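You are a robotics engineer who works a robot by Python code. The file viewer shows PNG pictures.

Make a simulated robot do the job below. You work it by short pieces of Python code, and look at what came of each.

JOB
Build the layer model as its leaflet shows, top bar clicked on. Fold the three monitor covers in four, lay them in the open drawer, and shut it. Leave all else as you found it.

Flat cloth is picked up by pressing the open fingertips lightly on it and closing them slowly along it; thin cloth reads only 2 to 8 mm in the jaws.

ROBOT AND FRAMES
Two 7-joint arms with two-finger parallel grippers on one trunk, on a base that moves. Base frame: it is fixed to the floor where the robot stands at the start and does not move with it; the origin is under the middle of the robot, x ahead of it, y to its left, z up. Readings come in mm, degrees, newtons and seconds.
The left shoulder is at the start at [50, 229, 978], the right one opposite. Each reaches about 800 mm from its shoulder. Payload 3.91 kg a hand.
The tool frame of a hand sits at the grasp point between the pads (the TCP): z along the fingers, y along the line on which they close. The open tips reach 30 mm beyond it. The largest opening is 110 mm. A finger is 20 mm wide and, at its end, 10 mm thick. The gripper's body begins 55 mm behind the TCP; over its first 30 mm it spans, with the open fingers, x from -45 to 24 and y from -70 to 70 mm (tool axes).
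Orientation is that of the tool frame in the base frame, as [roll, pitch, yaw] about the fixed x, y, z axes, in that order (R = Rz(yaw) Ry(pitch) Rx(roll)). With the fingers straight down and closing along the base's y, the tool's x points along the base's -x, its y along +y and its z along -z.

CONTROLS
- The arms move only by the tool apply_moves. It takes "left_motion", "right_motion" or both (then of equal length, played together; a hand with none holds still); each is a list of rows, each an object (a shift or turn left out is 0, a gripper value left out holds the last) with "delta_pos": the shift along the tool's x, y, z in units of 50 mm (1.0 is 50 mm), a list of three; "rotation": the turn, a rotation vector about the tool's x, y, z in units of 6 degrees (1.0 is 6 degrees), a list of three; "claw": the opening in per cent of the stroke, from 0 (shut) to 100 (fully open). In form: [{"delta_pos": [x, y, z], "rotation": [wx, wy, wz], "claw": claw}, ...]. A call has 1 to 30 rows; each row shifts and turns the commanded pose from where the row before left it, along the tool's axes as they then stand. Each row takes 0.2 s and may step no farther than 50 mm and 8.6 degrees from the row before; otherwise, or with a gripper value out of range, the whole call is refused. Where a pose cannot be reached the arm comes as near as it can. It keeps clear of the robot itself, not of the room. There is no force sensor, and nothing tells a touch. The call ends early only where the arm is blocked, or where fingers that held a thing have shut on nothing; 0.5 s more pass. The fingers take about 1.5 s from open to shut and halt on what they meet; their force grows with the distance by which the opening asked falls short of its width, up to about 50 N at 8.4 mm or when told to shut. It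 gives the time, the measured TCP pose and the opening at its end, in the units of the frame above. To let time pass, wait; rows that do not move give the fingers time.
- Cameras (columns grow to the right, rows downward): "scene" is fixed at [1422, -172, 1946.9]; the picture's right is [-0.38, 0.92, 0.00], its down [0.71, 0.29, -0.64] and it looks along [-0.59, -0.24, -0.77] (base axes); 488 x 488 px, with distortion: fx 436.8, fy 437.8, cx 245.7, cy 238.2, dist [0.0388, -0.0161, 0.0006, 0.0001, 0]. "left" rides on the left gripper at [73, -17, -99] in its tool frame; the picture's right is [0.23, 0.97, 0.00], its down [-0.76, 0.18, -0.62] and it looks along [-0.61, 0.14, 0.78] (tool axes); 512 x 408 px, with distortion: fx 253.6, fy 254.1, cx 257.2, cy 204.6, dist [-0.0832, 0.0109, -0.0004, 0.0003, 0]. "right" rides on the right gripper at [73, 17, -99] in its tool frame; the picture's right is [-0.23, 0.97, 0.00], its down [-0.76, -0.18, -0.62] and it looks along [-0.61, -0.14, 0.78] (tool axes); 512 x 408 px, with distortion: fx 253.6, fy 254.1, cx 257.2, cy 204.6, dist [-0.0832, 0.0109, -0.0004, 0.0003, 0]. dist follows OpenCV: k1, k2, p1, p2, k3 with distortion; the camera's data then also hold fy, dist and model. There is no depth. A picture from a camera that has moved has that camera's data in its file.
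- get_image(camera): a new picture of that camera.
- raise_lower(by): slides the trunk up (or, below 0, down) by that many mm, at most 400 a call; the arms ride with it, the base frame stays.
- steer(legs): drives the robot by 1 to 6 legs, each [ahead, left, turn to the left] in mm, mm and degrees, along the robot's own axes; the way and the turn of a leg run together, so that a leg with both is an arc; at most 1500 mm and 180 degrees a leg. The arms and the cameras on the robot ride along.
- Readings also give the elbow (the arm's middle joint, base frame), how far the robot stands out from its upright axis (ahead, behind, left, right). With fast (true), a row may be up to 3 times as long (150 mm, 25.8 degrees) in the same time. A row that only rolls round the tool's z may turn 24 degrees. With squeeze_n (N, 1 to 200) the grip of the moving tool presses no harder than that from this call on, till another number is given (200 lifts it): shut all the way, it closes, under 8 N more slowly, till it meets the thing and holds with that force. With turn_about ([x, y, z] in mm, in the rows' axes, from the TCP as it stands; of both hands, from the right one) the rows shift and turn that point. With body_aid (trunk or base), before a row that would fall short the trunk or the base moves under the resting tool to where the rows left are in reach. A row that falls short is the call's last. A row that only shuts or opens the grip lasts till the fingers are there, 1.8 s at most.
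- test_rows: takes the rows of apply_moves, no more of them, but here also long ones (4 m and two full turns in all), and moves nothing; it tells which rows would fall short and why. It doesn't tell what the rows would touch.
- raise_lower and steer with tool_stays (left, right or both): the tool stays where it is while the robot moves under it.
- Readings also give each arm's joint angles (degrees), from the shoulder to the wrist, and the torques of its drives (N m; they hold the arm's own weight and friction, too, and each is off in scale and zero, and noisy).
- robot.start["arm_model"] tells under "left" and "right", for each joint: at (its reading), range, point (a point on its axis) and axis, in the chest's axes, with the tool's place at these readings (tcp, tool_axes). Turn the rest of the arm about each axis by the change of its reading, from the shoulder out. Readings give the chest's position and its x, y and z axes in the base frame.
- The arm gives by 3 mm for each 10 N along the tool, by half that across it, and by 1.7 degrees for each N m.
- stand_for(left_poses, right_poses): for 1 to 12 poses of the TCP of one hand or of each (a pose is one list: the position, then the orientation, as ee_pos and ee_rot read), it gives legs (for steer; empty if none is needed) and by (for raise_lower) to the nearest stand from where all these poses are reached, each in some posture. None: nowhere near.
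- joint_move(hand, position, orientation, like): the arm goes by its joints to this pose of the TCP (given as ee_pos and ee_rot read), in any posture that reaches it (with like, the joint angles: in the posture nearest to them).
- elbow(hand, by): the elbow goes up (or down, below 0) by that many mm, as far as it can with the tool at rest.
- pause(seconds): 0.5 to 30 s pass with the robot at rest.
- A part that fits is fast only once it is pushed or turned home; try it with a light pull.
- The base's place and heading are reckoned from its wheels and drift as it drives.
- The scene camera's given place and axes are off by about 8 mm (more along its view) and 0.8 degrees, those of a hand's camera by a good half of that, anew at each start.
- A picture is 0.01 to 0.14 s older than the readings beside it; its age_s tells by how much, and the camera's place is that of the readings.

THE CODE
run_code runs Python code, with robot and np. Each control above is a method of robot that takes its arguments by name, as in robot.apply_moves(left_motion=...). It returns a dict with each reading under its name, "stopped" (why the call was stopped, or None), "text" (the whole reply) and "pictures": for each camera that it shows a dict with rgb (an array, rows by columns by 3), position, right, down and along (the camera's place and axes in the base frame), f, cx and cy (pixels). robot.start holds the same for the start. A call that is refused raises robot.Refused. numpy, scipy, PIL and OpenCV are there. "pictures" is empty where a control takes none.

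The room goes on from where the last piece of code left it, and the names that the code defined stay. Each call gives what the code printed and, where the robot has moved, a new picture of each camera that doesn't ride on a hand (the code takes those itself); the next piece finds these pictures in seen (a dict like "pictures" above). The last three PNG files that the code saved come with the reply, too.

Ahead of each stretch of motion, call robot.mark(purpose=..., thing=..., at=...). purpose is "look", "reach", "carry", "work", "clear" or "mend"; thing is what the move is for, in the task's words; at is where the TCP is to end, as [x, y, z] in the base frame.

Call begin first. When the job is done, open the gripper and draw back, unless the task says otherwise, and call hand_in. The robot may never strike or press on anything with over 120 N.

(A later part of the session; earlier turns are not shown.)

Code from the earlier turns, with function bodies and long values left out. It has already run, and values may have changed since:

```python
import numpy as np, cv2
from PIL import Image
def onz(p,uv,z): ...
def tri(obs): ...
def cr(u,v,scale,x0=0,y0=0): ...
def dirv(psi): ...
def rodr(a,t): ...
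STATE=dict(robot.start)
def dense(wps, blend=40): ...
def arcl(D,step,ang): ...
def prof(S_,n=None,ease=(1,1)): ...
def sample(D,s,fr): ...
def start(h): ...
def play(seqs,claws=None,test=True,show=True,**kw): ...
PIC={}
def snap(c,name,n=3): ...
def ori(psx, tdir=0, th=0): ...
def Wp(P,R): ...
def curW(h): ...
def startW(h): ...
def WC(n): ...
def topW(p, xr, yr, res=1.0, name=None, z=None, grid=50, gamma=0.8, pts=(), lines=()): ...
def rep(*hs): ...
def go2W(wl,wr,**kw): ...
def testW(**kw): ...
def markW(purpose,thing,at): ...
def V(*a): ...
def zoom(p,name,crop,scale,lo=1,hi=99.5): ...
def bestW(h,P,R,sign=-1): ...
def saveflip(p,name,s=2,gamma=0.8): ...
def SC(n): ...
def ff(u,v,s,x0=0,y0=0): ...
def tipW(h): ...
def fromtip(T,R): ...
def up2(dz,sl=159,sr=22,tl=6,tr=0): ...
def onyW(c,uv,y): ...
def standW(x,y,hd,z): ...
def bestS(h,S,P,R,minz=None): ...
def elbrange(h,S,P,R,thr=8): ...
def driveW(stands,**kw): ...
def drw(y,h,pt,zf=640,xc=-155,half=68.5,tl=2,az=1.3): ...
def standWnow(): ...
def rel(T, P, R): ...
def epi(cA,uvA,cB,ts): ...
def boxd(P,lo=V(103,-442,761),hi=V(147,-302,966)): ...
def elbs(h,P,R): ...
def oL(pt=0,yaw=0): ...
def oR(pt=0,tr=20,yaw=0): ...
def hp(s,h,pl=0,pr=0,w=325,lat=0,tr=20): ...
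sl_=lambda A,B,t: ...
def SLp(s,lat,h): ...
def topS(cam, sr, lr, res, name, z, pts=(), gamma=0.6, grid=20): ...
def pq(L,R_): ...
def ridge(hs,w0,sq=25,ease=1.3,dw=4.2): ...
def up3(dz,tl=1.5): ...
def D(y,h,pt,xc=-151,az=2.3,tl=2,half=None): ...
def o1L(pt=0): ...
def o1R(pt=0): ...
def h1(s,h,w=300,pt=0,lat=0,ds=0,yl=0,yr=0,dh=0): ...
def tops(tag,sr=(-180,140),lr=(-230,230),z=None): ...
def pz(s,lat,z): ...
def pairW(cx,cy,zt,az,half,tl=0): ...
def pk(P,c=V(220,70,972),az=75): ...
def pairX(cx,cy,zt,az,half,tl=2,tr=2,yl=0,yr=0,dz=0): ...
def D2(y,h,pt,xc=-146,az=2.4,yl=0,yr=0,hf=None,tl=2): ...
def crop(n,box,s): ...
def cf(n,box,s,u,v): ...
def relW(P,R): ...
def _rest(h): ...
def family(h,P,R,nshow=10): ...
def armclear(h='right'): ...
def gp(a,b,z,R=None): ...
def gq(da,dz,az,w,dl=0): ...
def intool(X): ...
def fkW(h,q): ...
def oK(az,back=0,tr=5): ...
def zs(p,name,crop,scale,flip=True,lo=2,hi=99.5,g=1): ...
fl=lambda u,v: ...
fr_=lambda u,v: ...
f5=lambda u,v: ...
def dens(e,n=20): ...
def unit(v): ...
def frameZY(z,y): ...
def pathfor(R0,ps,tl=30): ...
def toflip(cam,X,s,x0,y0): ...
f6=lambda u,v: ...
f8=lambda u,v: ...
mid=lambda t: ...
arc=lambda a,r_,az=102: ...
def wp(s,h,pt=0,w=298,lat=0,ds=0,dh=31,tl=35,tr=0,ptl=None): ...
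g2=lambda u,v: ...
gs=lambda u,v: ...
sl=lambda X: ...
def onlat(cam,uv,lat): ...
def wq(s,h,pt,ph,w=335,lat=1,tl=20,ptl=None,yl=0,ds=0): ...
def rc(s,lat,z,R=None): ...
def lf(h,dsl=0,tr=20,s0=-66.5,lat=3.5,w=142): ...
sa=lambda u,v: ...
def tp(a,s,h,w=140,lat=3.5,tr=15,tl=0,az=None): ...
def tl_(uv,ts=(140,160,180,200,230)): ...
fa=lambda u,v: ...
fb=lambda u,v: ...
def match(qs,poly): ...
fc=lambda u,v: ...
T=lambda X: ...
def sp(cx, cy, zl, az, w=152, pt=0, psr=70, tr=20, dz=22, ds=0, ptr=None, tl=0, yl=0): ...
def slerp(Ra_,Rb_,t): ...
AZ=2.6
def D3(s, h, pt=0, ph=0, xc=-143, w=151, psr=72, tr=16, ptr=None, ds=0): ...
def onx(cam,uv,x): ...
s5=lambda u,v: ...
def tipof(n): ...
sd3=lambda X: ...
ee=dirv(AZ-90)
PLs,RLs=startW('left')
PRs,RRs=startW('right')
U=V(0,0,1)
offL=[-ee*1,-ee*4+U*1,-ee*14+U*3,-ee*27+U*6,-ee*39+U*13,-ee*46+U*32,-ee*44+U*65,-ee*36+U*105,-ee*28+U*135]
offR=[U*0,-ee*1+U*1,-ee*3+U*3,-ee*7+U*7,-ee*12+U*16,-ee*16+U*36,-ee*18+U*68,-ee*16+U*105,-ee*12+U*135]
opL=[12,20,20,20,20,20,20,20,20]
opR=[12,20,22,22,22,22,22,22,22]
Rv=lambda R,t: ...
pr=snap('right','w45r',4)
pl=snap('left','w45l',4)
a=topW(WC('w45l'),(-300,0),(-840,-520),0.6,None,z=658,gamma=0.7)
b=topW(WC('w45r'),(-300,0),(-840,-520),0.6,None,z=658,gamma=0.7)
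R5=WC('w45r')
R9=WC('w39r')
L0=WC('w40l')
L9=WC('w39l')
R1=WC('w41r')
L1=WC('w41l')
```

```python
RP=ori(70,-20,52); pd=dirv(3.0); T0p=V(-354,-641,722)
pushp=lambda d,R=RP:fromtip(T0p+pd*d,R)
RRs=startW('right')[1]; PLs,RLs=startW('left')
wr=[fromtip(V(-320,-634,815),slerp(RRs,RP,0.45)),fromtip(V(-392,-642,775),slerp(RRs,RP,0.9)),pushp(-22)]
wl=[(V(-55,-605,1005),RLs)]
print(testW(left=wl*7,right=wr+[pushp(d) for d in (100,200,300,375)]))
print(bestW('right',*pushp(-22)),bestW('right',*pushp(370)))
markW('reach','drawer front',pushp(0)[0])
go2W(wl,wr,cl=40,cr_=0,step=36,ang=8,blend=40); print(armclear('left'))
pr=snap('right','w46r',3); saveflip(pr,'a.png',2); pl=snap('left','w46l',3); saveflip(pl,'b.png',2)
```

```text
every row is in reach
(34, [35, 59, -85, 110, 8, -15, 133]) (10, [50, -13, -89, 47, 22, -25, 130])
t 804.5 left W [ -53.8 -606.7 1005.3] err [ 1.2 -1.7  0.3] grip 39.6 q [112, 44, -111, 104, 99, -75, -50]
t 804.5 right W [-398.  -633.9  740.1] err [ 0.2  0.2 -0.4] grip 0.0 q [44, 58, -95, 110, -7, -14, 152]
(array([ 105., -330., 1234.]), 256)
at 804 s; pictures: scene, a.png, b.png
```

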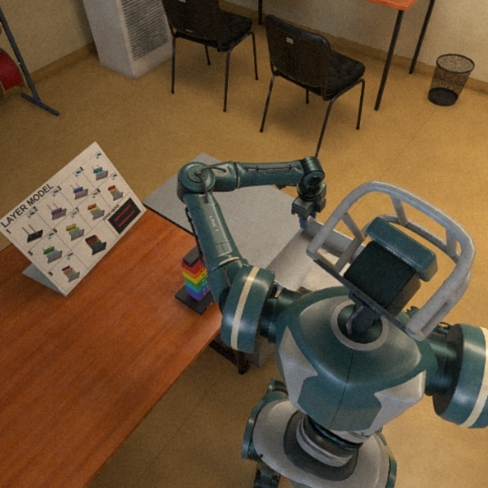

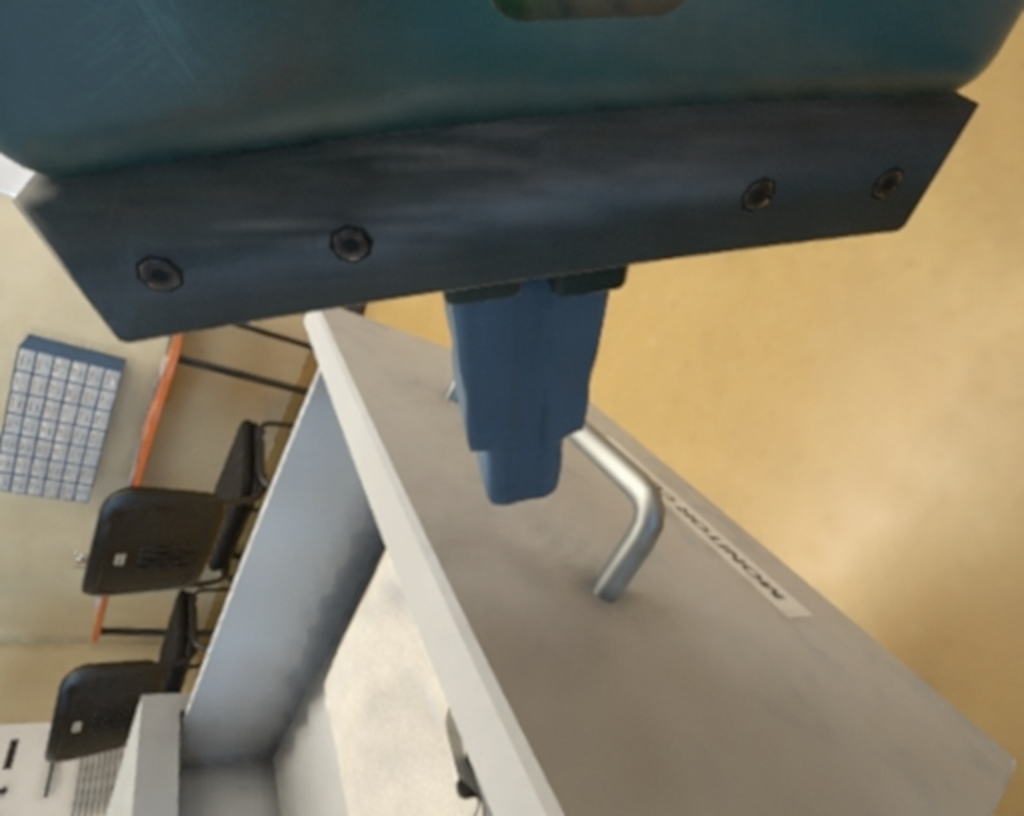

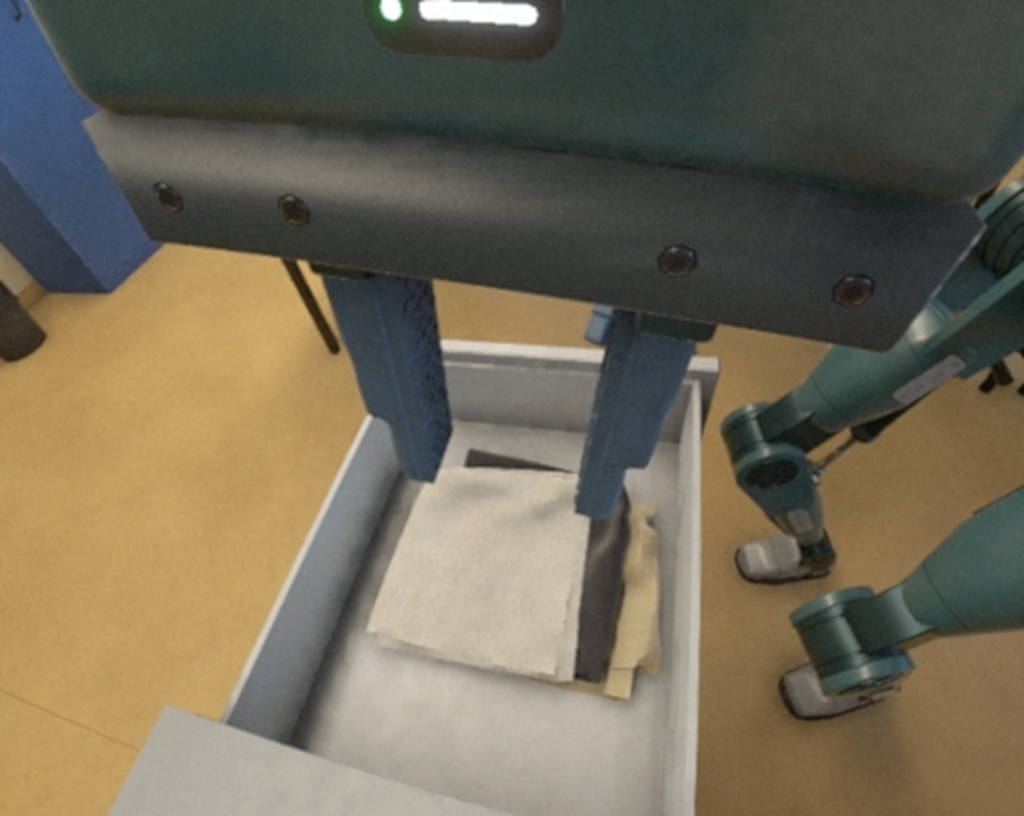

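```python
markW('work','drawer: push it shut',pushp(363)[0])
ds=[-12,-4,3,11,22,38,58,82,108,134,160,186,212,238,263,286,306,323,336,344,348]
play({'right':[Wp(*pushp(d)) for d in ds]},show=False); rep('right'); print(((tipW('right') if False else curW('right')[0]+30*curW('right')[1][:,2])-T0p)@pd)
pr=snap('right','w47r',3); saveflip(pr,'a.png',2); pl=snap('left','w47l',3); saveflip(pl,'b.png',2)
```

```text
t 809.0 right W [ -29.  -613.6  738.9] err [-0.3  1.1 -1.6] grip 0.0 q [54, -8, -98, 55, 18, -25, 143]
347.7014052494228
at 809 s; pictures: scene, a.png, b.png
```

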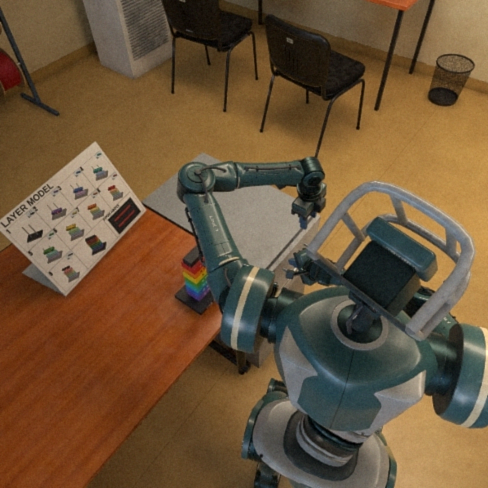

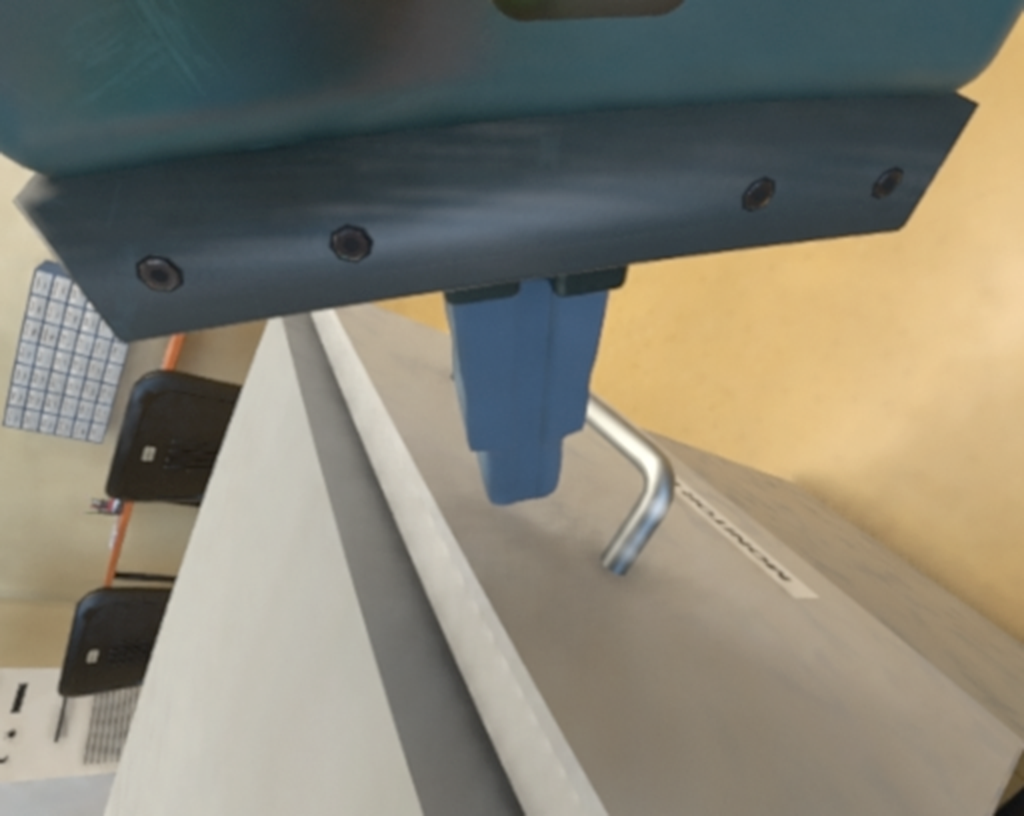

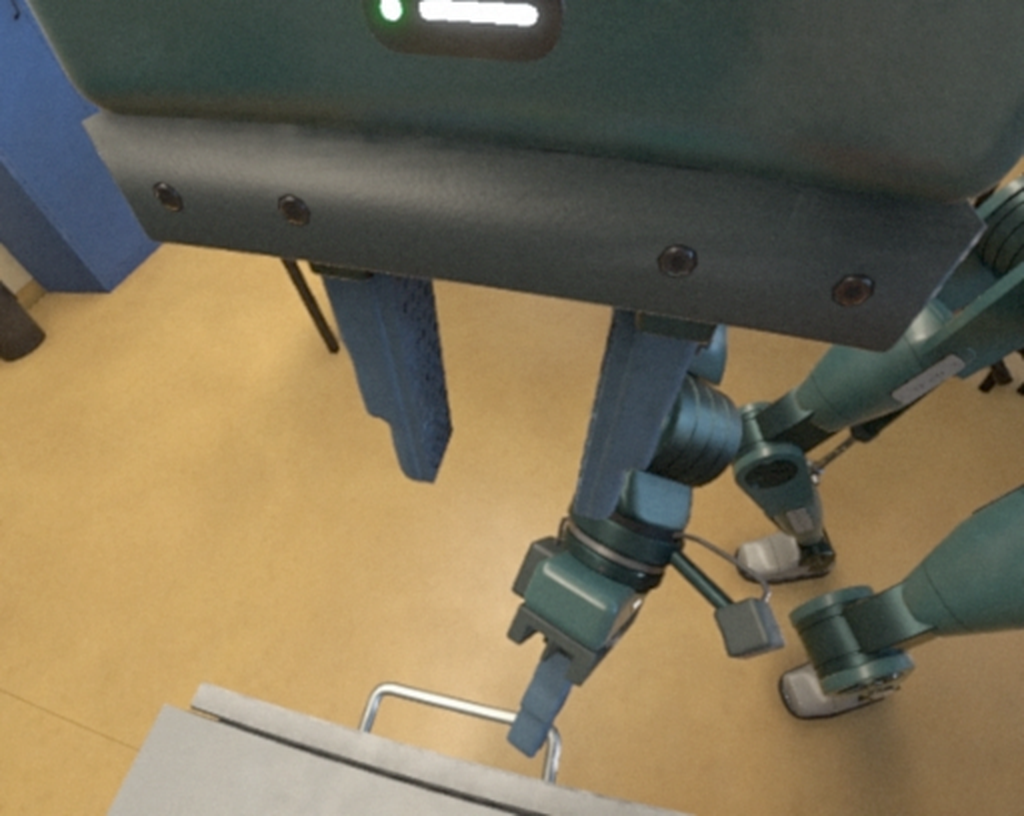

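```python
dnow=lambda:((curW('right')[0]+30*curW('right')[1][:,2])-T0p)@pd
play({'right':[Wp(*pushp(d)) for d in (353,357,360,362,364,366)]},show=False); rep('right'); print(dnow().round(1))
pr=snap('right','w48r',3); saveflip(pr,'a.png',2); pl=snap('left','w48l',4); zs(pl,'b.png',(70,310,370,408),3.5,hi=99.5)
```

```text
t 810.7 right W [ -19.7 -613.8  739.1] err [-9.  -0.  -1.4] grip 0.0 q [54, -11, -98, 51, 21, -25, 141]
356.8
at 811 s; pictures: scene, a.png, b.png
```

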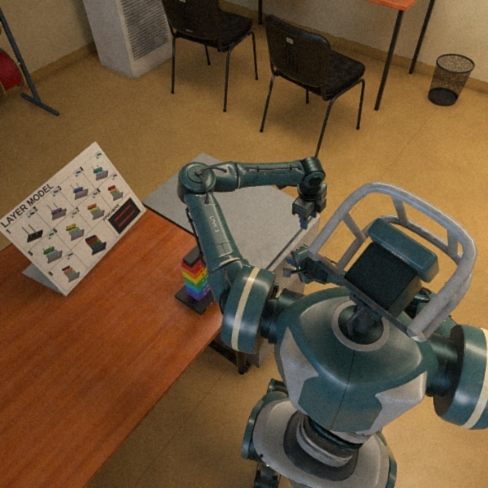

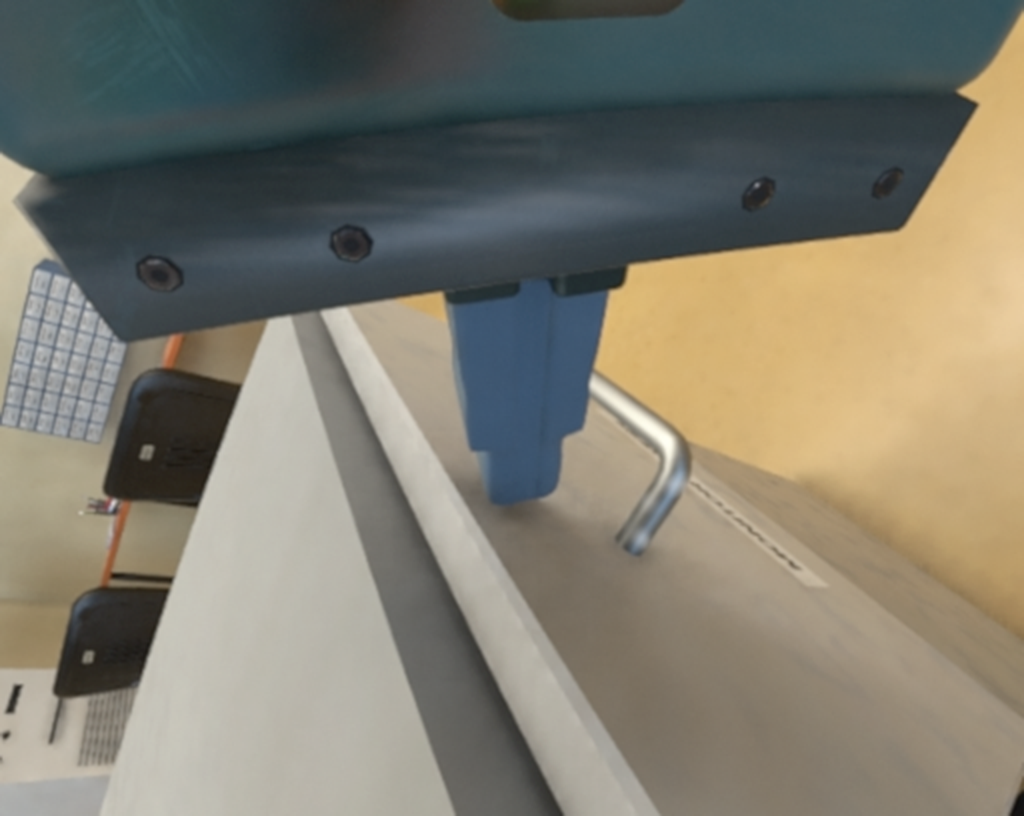

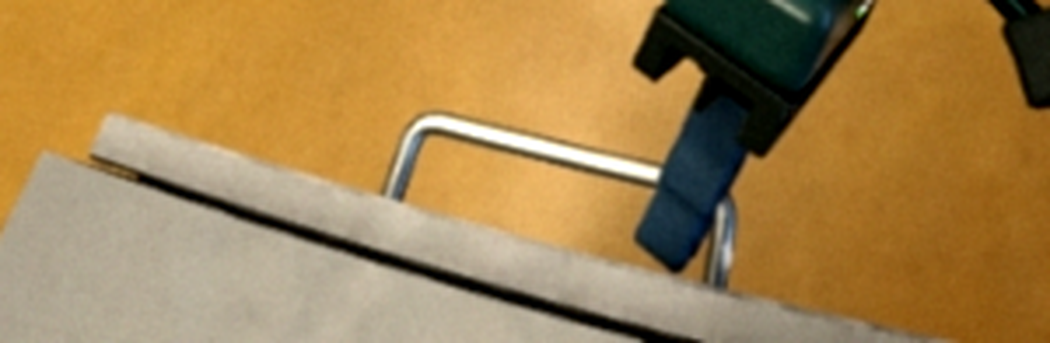

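```python
tq=[k for k in STATE if 'torq' in k and 'right' in k]; t1=np.array(STATE[tq[0]]); print(tq,t1)
play({'right':[Wp(*pushp(d)) for d in (368,369.5)]},show=False); rep('right'); print(dnow().round(1)); t2=np.array(STATE[tq[0]]); print(t2)
pl=snap('left','w49l',4); zs(pl,'b.png',(70,310,370,408),3.5,hi=99.5)
a=np.vstack([PIC[n]['rgb'][::-1,::-1][330:385,75:175] for n in ('w47l','w48l','w49l')]); Image.fromarray(a).resize((600,990),Image.LANCZOS).save('a.png')
```

```text
['right_joint torques'] [ 15.9 -10.3   6.5   4.2  -0.6   2.1   0.1]
t 811.3 right W [ -19.6 -613.8  739.2] err [-12.4  -0.2  -1.3] grip 0.0 q [55, -12, -99, 51, 21, -25, 141]
356.9
[ 16.9 -13.4   7.3   3.7  -0.8   2.8   0. ]
at 811 s; pictures: scene, b.png, a.png
```

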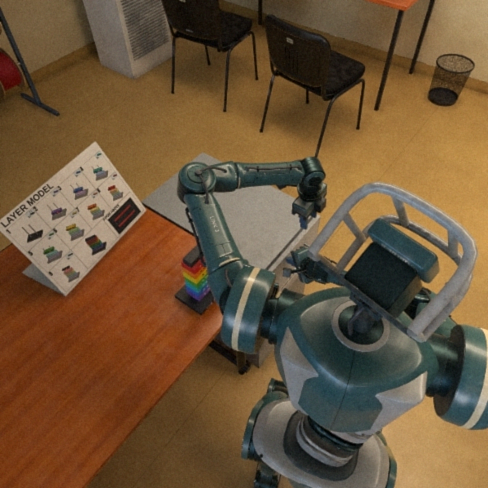

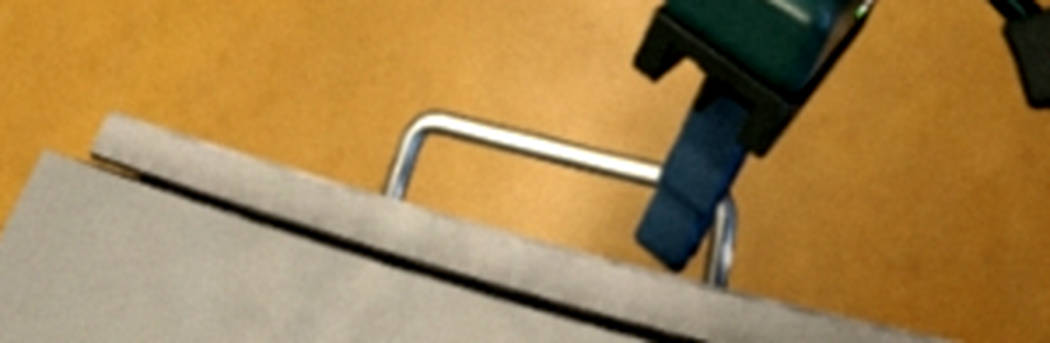

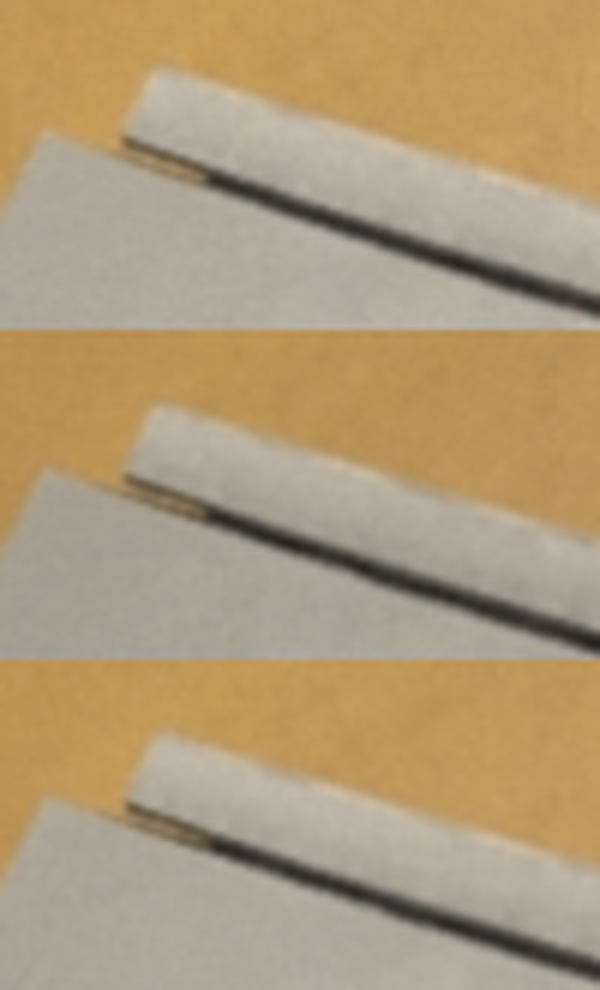

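```python
PLs,RLs=startW('left'); RE=ori(85,-20,25)
wr=[pushp(325),fromtip(T0p+pd*230+V(0,0,70),slerp(RP,RE,0.3)),(V(-370,-670,930),RE)]
wl=[(V(-150,-650,1030),RLs)]
markW('clear','drawer: draw back from it',wr[-1][0])
Ds={h:dense([start(h)]+[Wp(*w) for w in ws_],40) for h,ws_ in (('left',wl),('right',wr))}
ss={h:arcl(D,36,8) for h,D in Ds.items()}; fr=prof(max(s[-1] for s in ss.values()),None)
n=len(fr); seqs={h:sample(Ds[h],ss[h],fr) for h in Ds}
play(seqs,{'left':[100]*n,'right':[0]*4+[100]*(n-4)},show=False,squeeze_n=200); rep('left','right'); print(armclear('left'))
ps=snap('scene','w50s',6); zoom(ps,'a.png',(150,190,340,380),5,lo=0.5,hi=99.8)
pr=snap('right','w50r',3); saveflip(pr,'b.png',2); pl=snap('left','w50l',3); saveflip(pl,'c.png',2)
```

```text
t 815.1 left W [-148.  -652.6 1030.7] err [ 2.  -2.6  0.7] grip 99.9 q [112, 26, -107, 95, 103, -76, -42]
t 815.1 right W [-369.7 -668.3  928.6] err [ 0.3  1.7 -1.4] grip 100.3 q [98, 51, -110, 121, 77, -52, 99]
(array([  45., -399., 1255.]), 285)
at 815 s; pictures: scene, a.png, b.png, c.png
```

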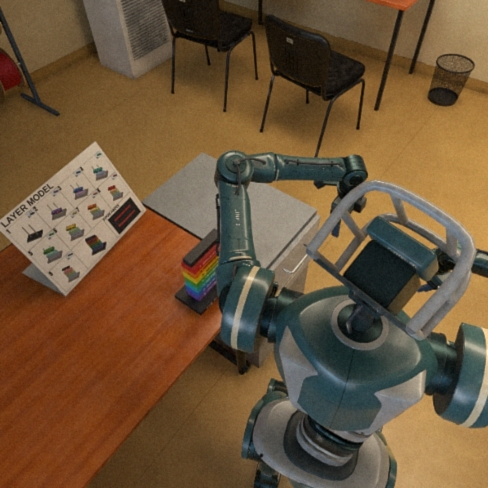

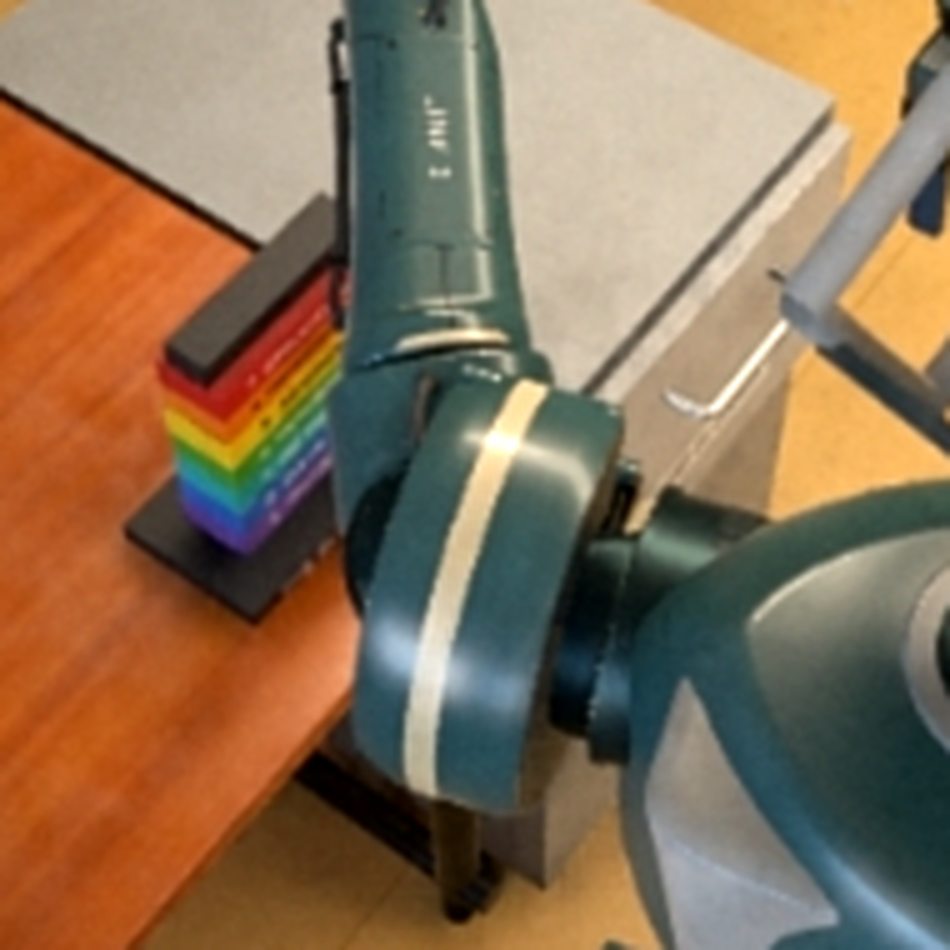

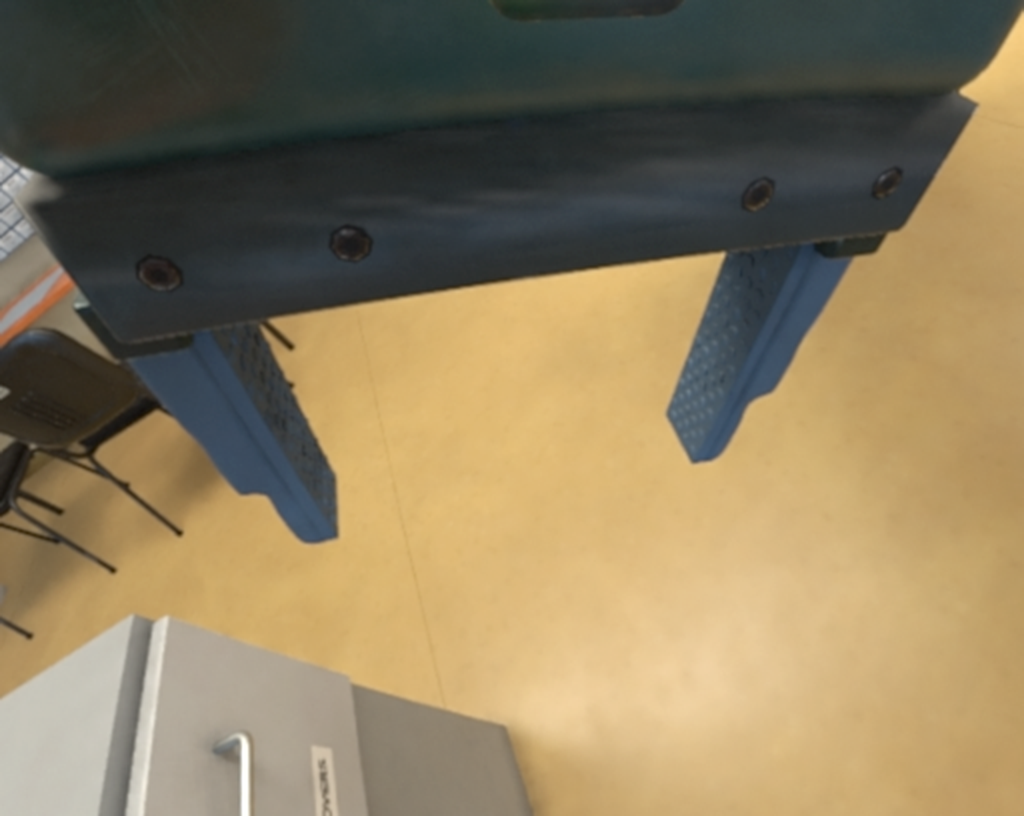

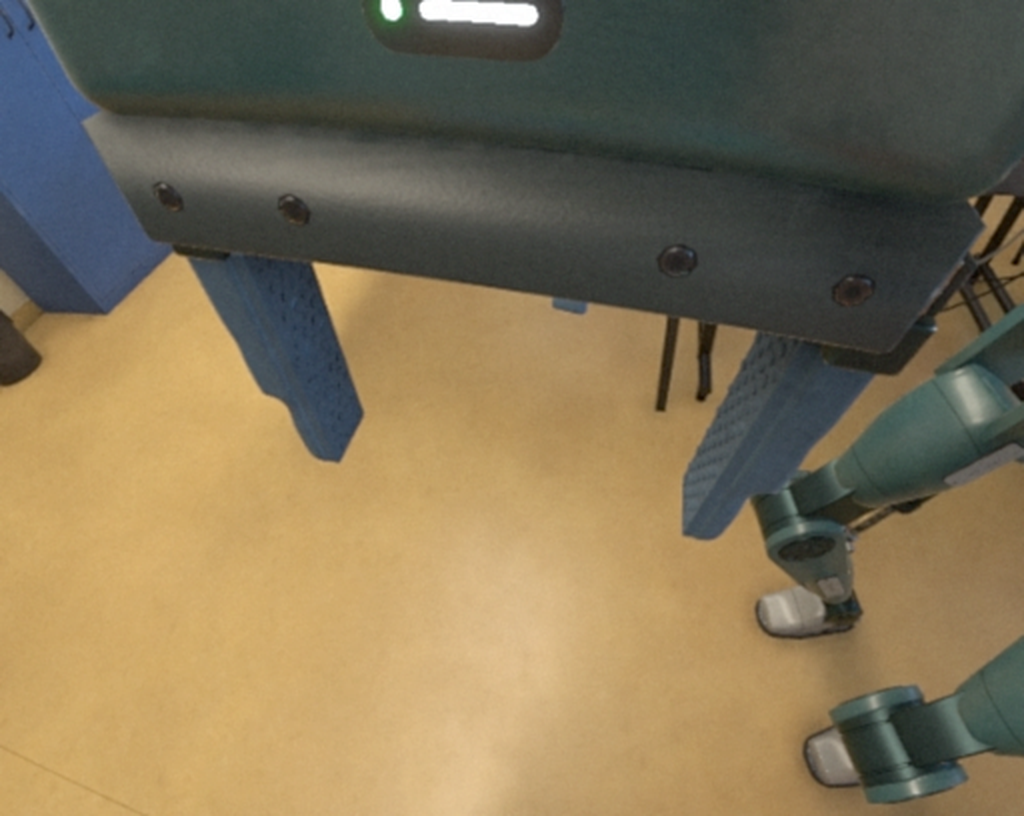

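```python
Rf=WC('w50r'); Lf=WC('w49l')
print('now: panel top inner/outer',onz(Rf,g2(153,622),747).round(),onz(Rf,g2(168,617),747).round(),'cabinet corner',onz(Rf,g2(135,615),760).round())
print('pressed: panel',onz(Lf,ff(92,156,3.5,70,310),747).round(),onz(Lf,ff(110,114,3.5,70,310),747).round(),'cabinet corner',onz(Lf,ff(44,151,3.5,70,310),760).round())
a=np.hstack([robot.start['pictures']['scene']['rgb'],PIC['w50s']['rgb']]); Image.fromarray(a).resize((1464,732),Image.LANCZOS).save('a.png')
```

```text
now: panel top inner/outer [  31. -845.  747.] [  11. -841.  747.] cabinet corner [  38. -850.  760.]
pressed: panel [  42. -842.  747.] [  26. -844.  747.] cabinet corner [  46. -853.  760.]
at 815 s; pictures: a.png
```

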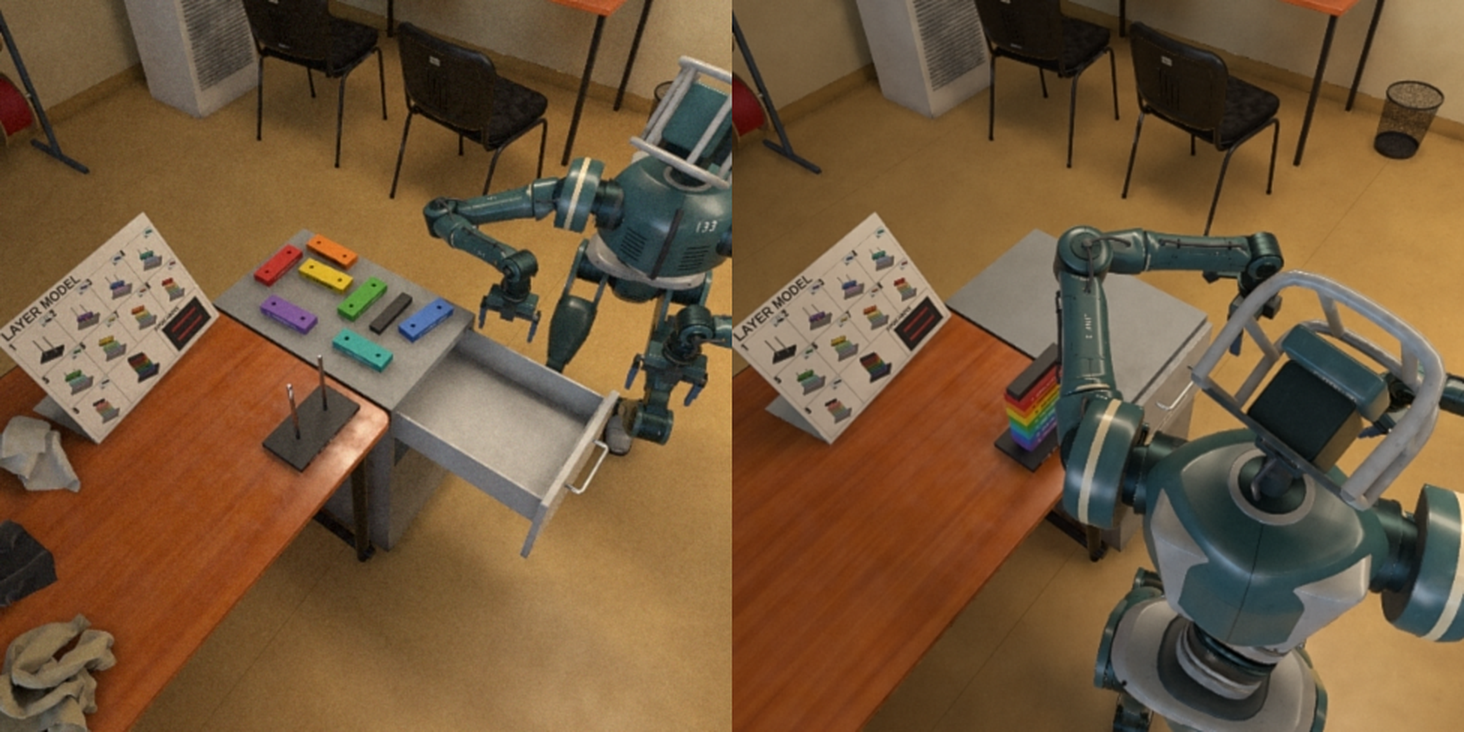

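```python
Sf=SC('w50s'); s6=lambda u,v:np.array(cr(u,v,5,150,190))
zoom(PIC['w50s'],'a.png',(290,195,335,245),18,lo=0.5,hi=99.8); zs(PIC['w50r'],'b.png',(40,290,130,380),9,hi=99.8,lo=0.5)
for dz in (9,11,13,15):
    c=onz(Sf,s6(834,104),761); p=onz(Sf,s6(851,129),761-dz); c2=onz(Rf,g2(135,615),760); p2=onz(Rf,g2(168,617),760-dz)
    c3=onz(Lf,ff(44,151,3.5,70,310),760); p3=onz(Lf,ff(110,114,3.5,70,310),760-dz)
    print(dz,'scene',(c-p)[:2].round(1),'right',(c2-p2)[:2].round(1),'pressed',(c3-p3)[:2].round(1))
```

```text
9 scene [19.8 -6.7] right [ 33.4 -13.3] pressed [ 19.8 -12.4]
11 scene [19.1 -4.9] right [ 30.5 -11.4] pressed [ 19.7 -10.8]
13 scene [18.3 -3.2] right [27.5 -9.4] pressed [19.7 -9.3]
15 scene [17.6 -1.4] right [24.6 -7.5] pressed [19.7 -7.8]
at 815 s; pictures: a.png, b.png
```

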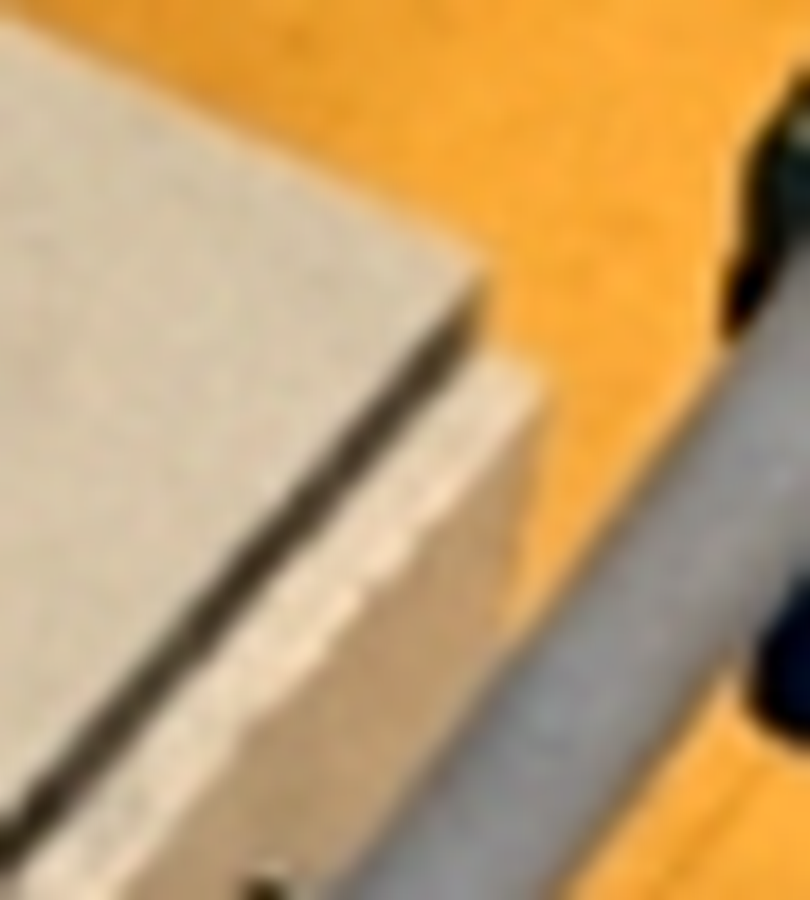

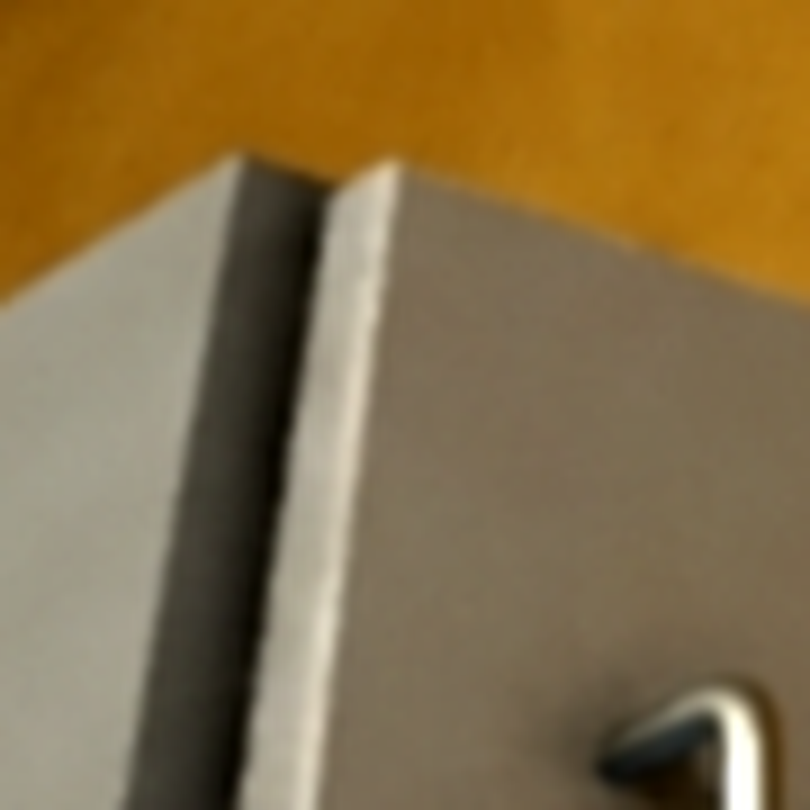

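Request:
hand_in()

```text
Handed in.
```

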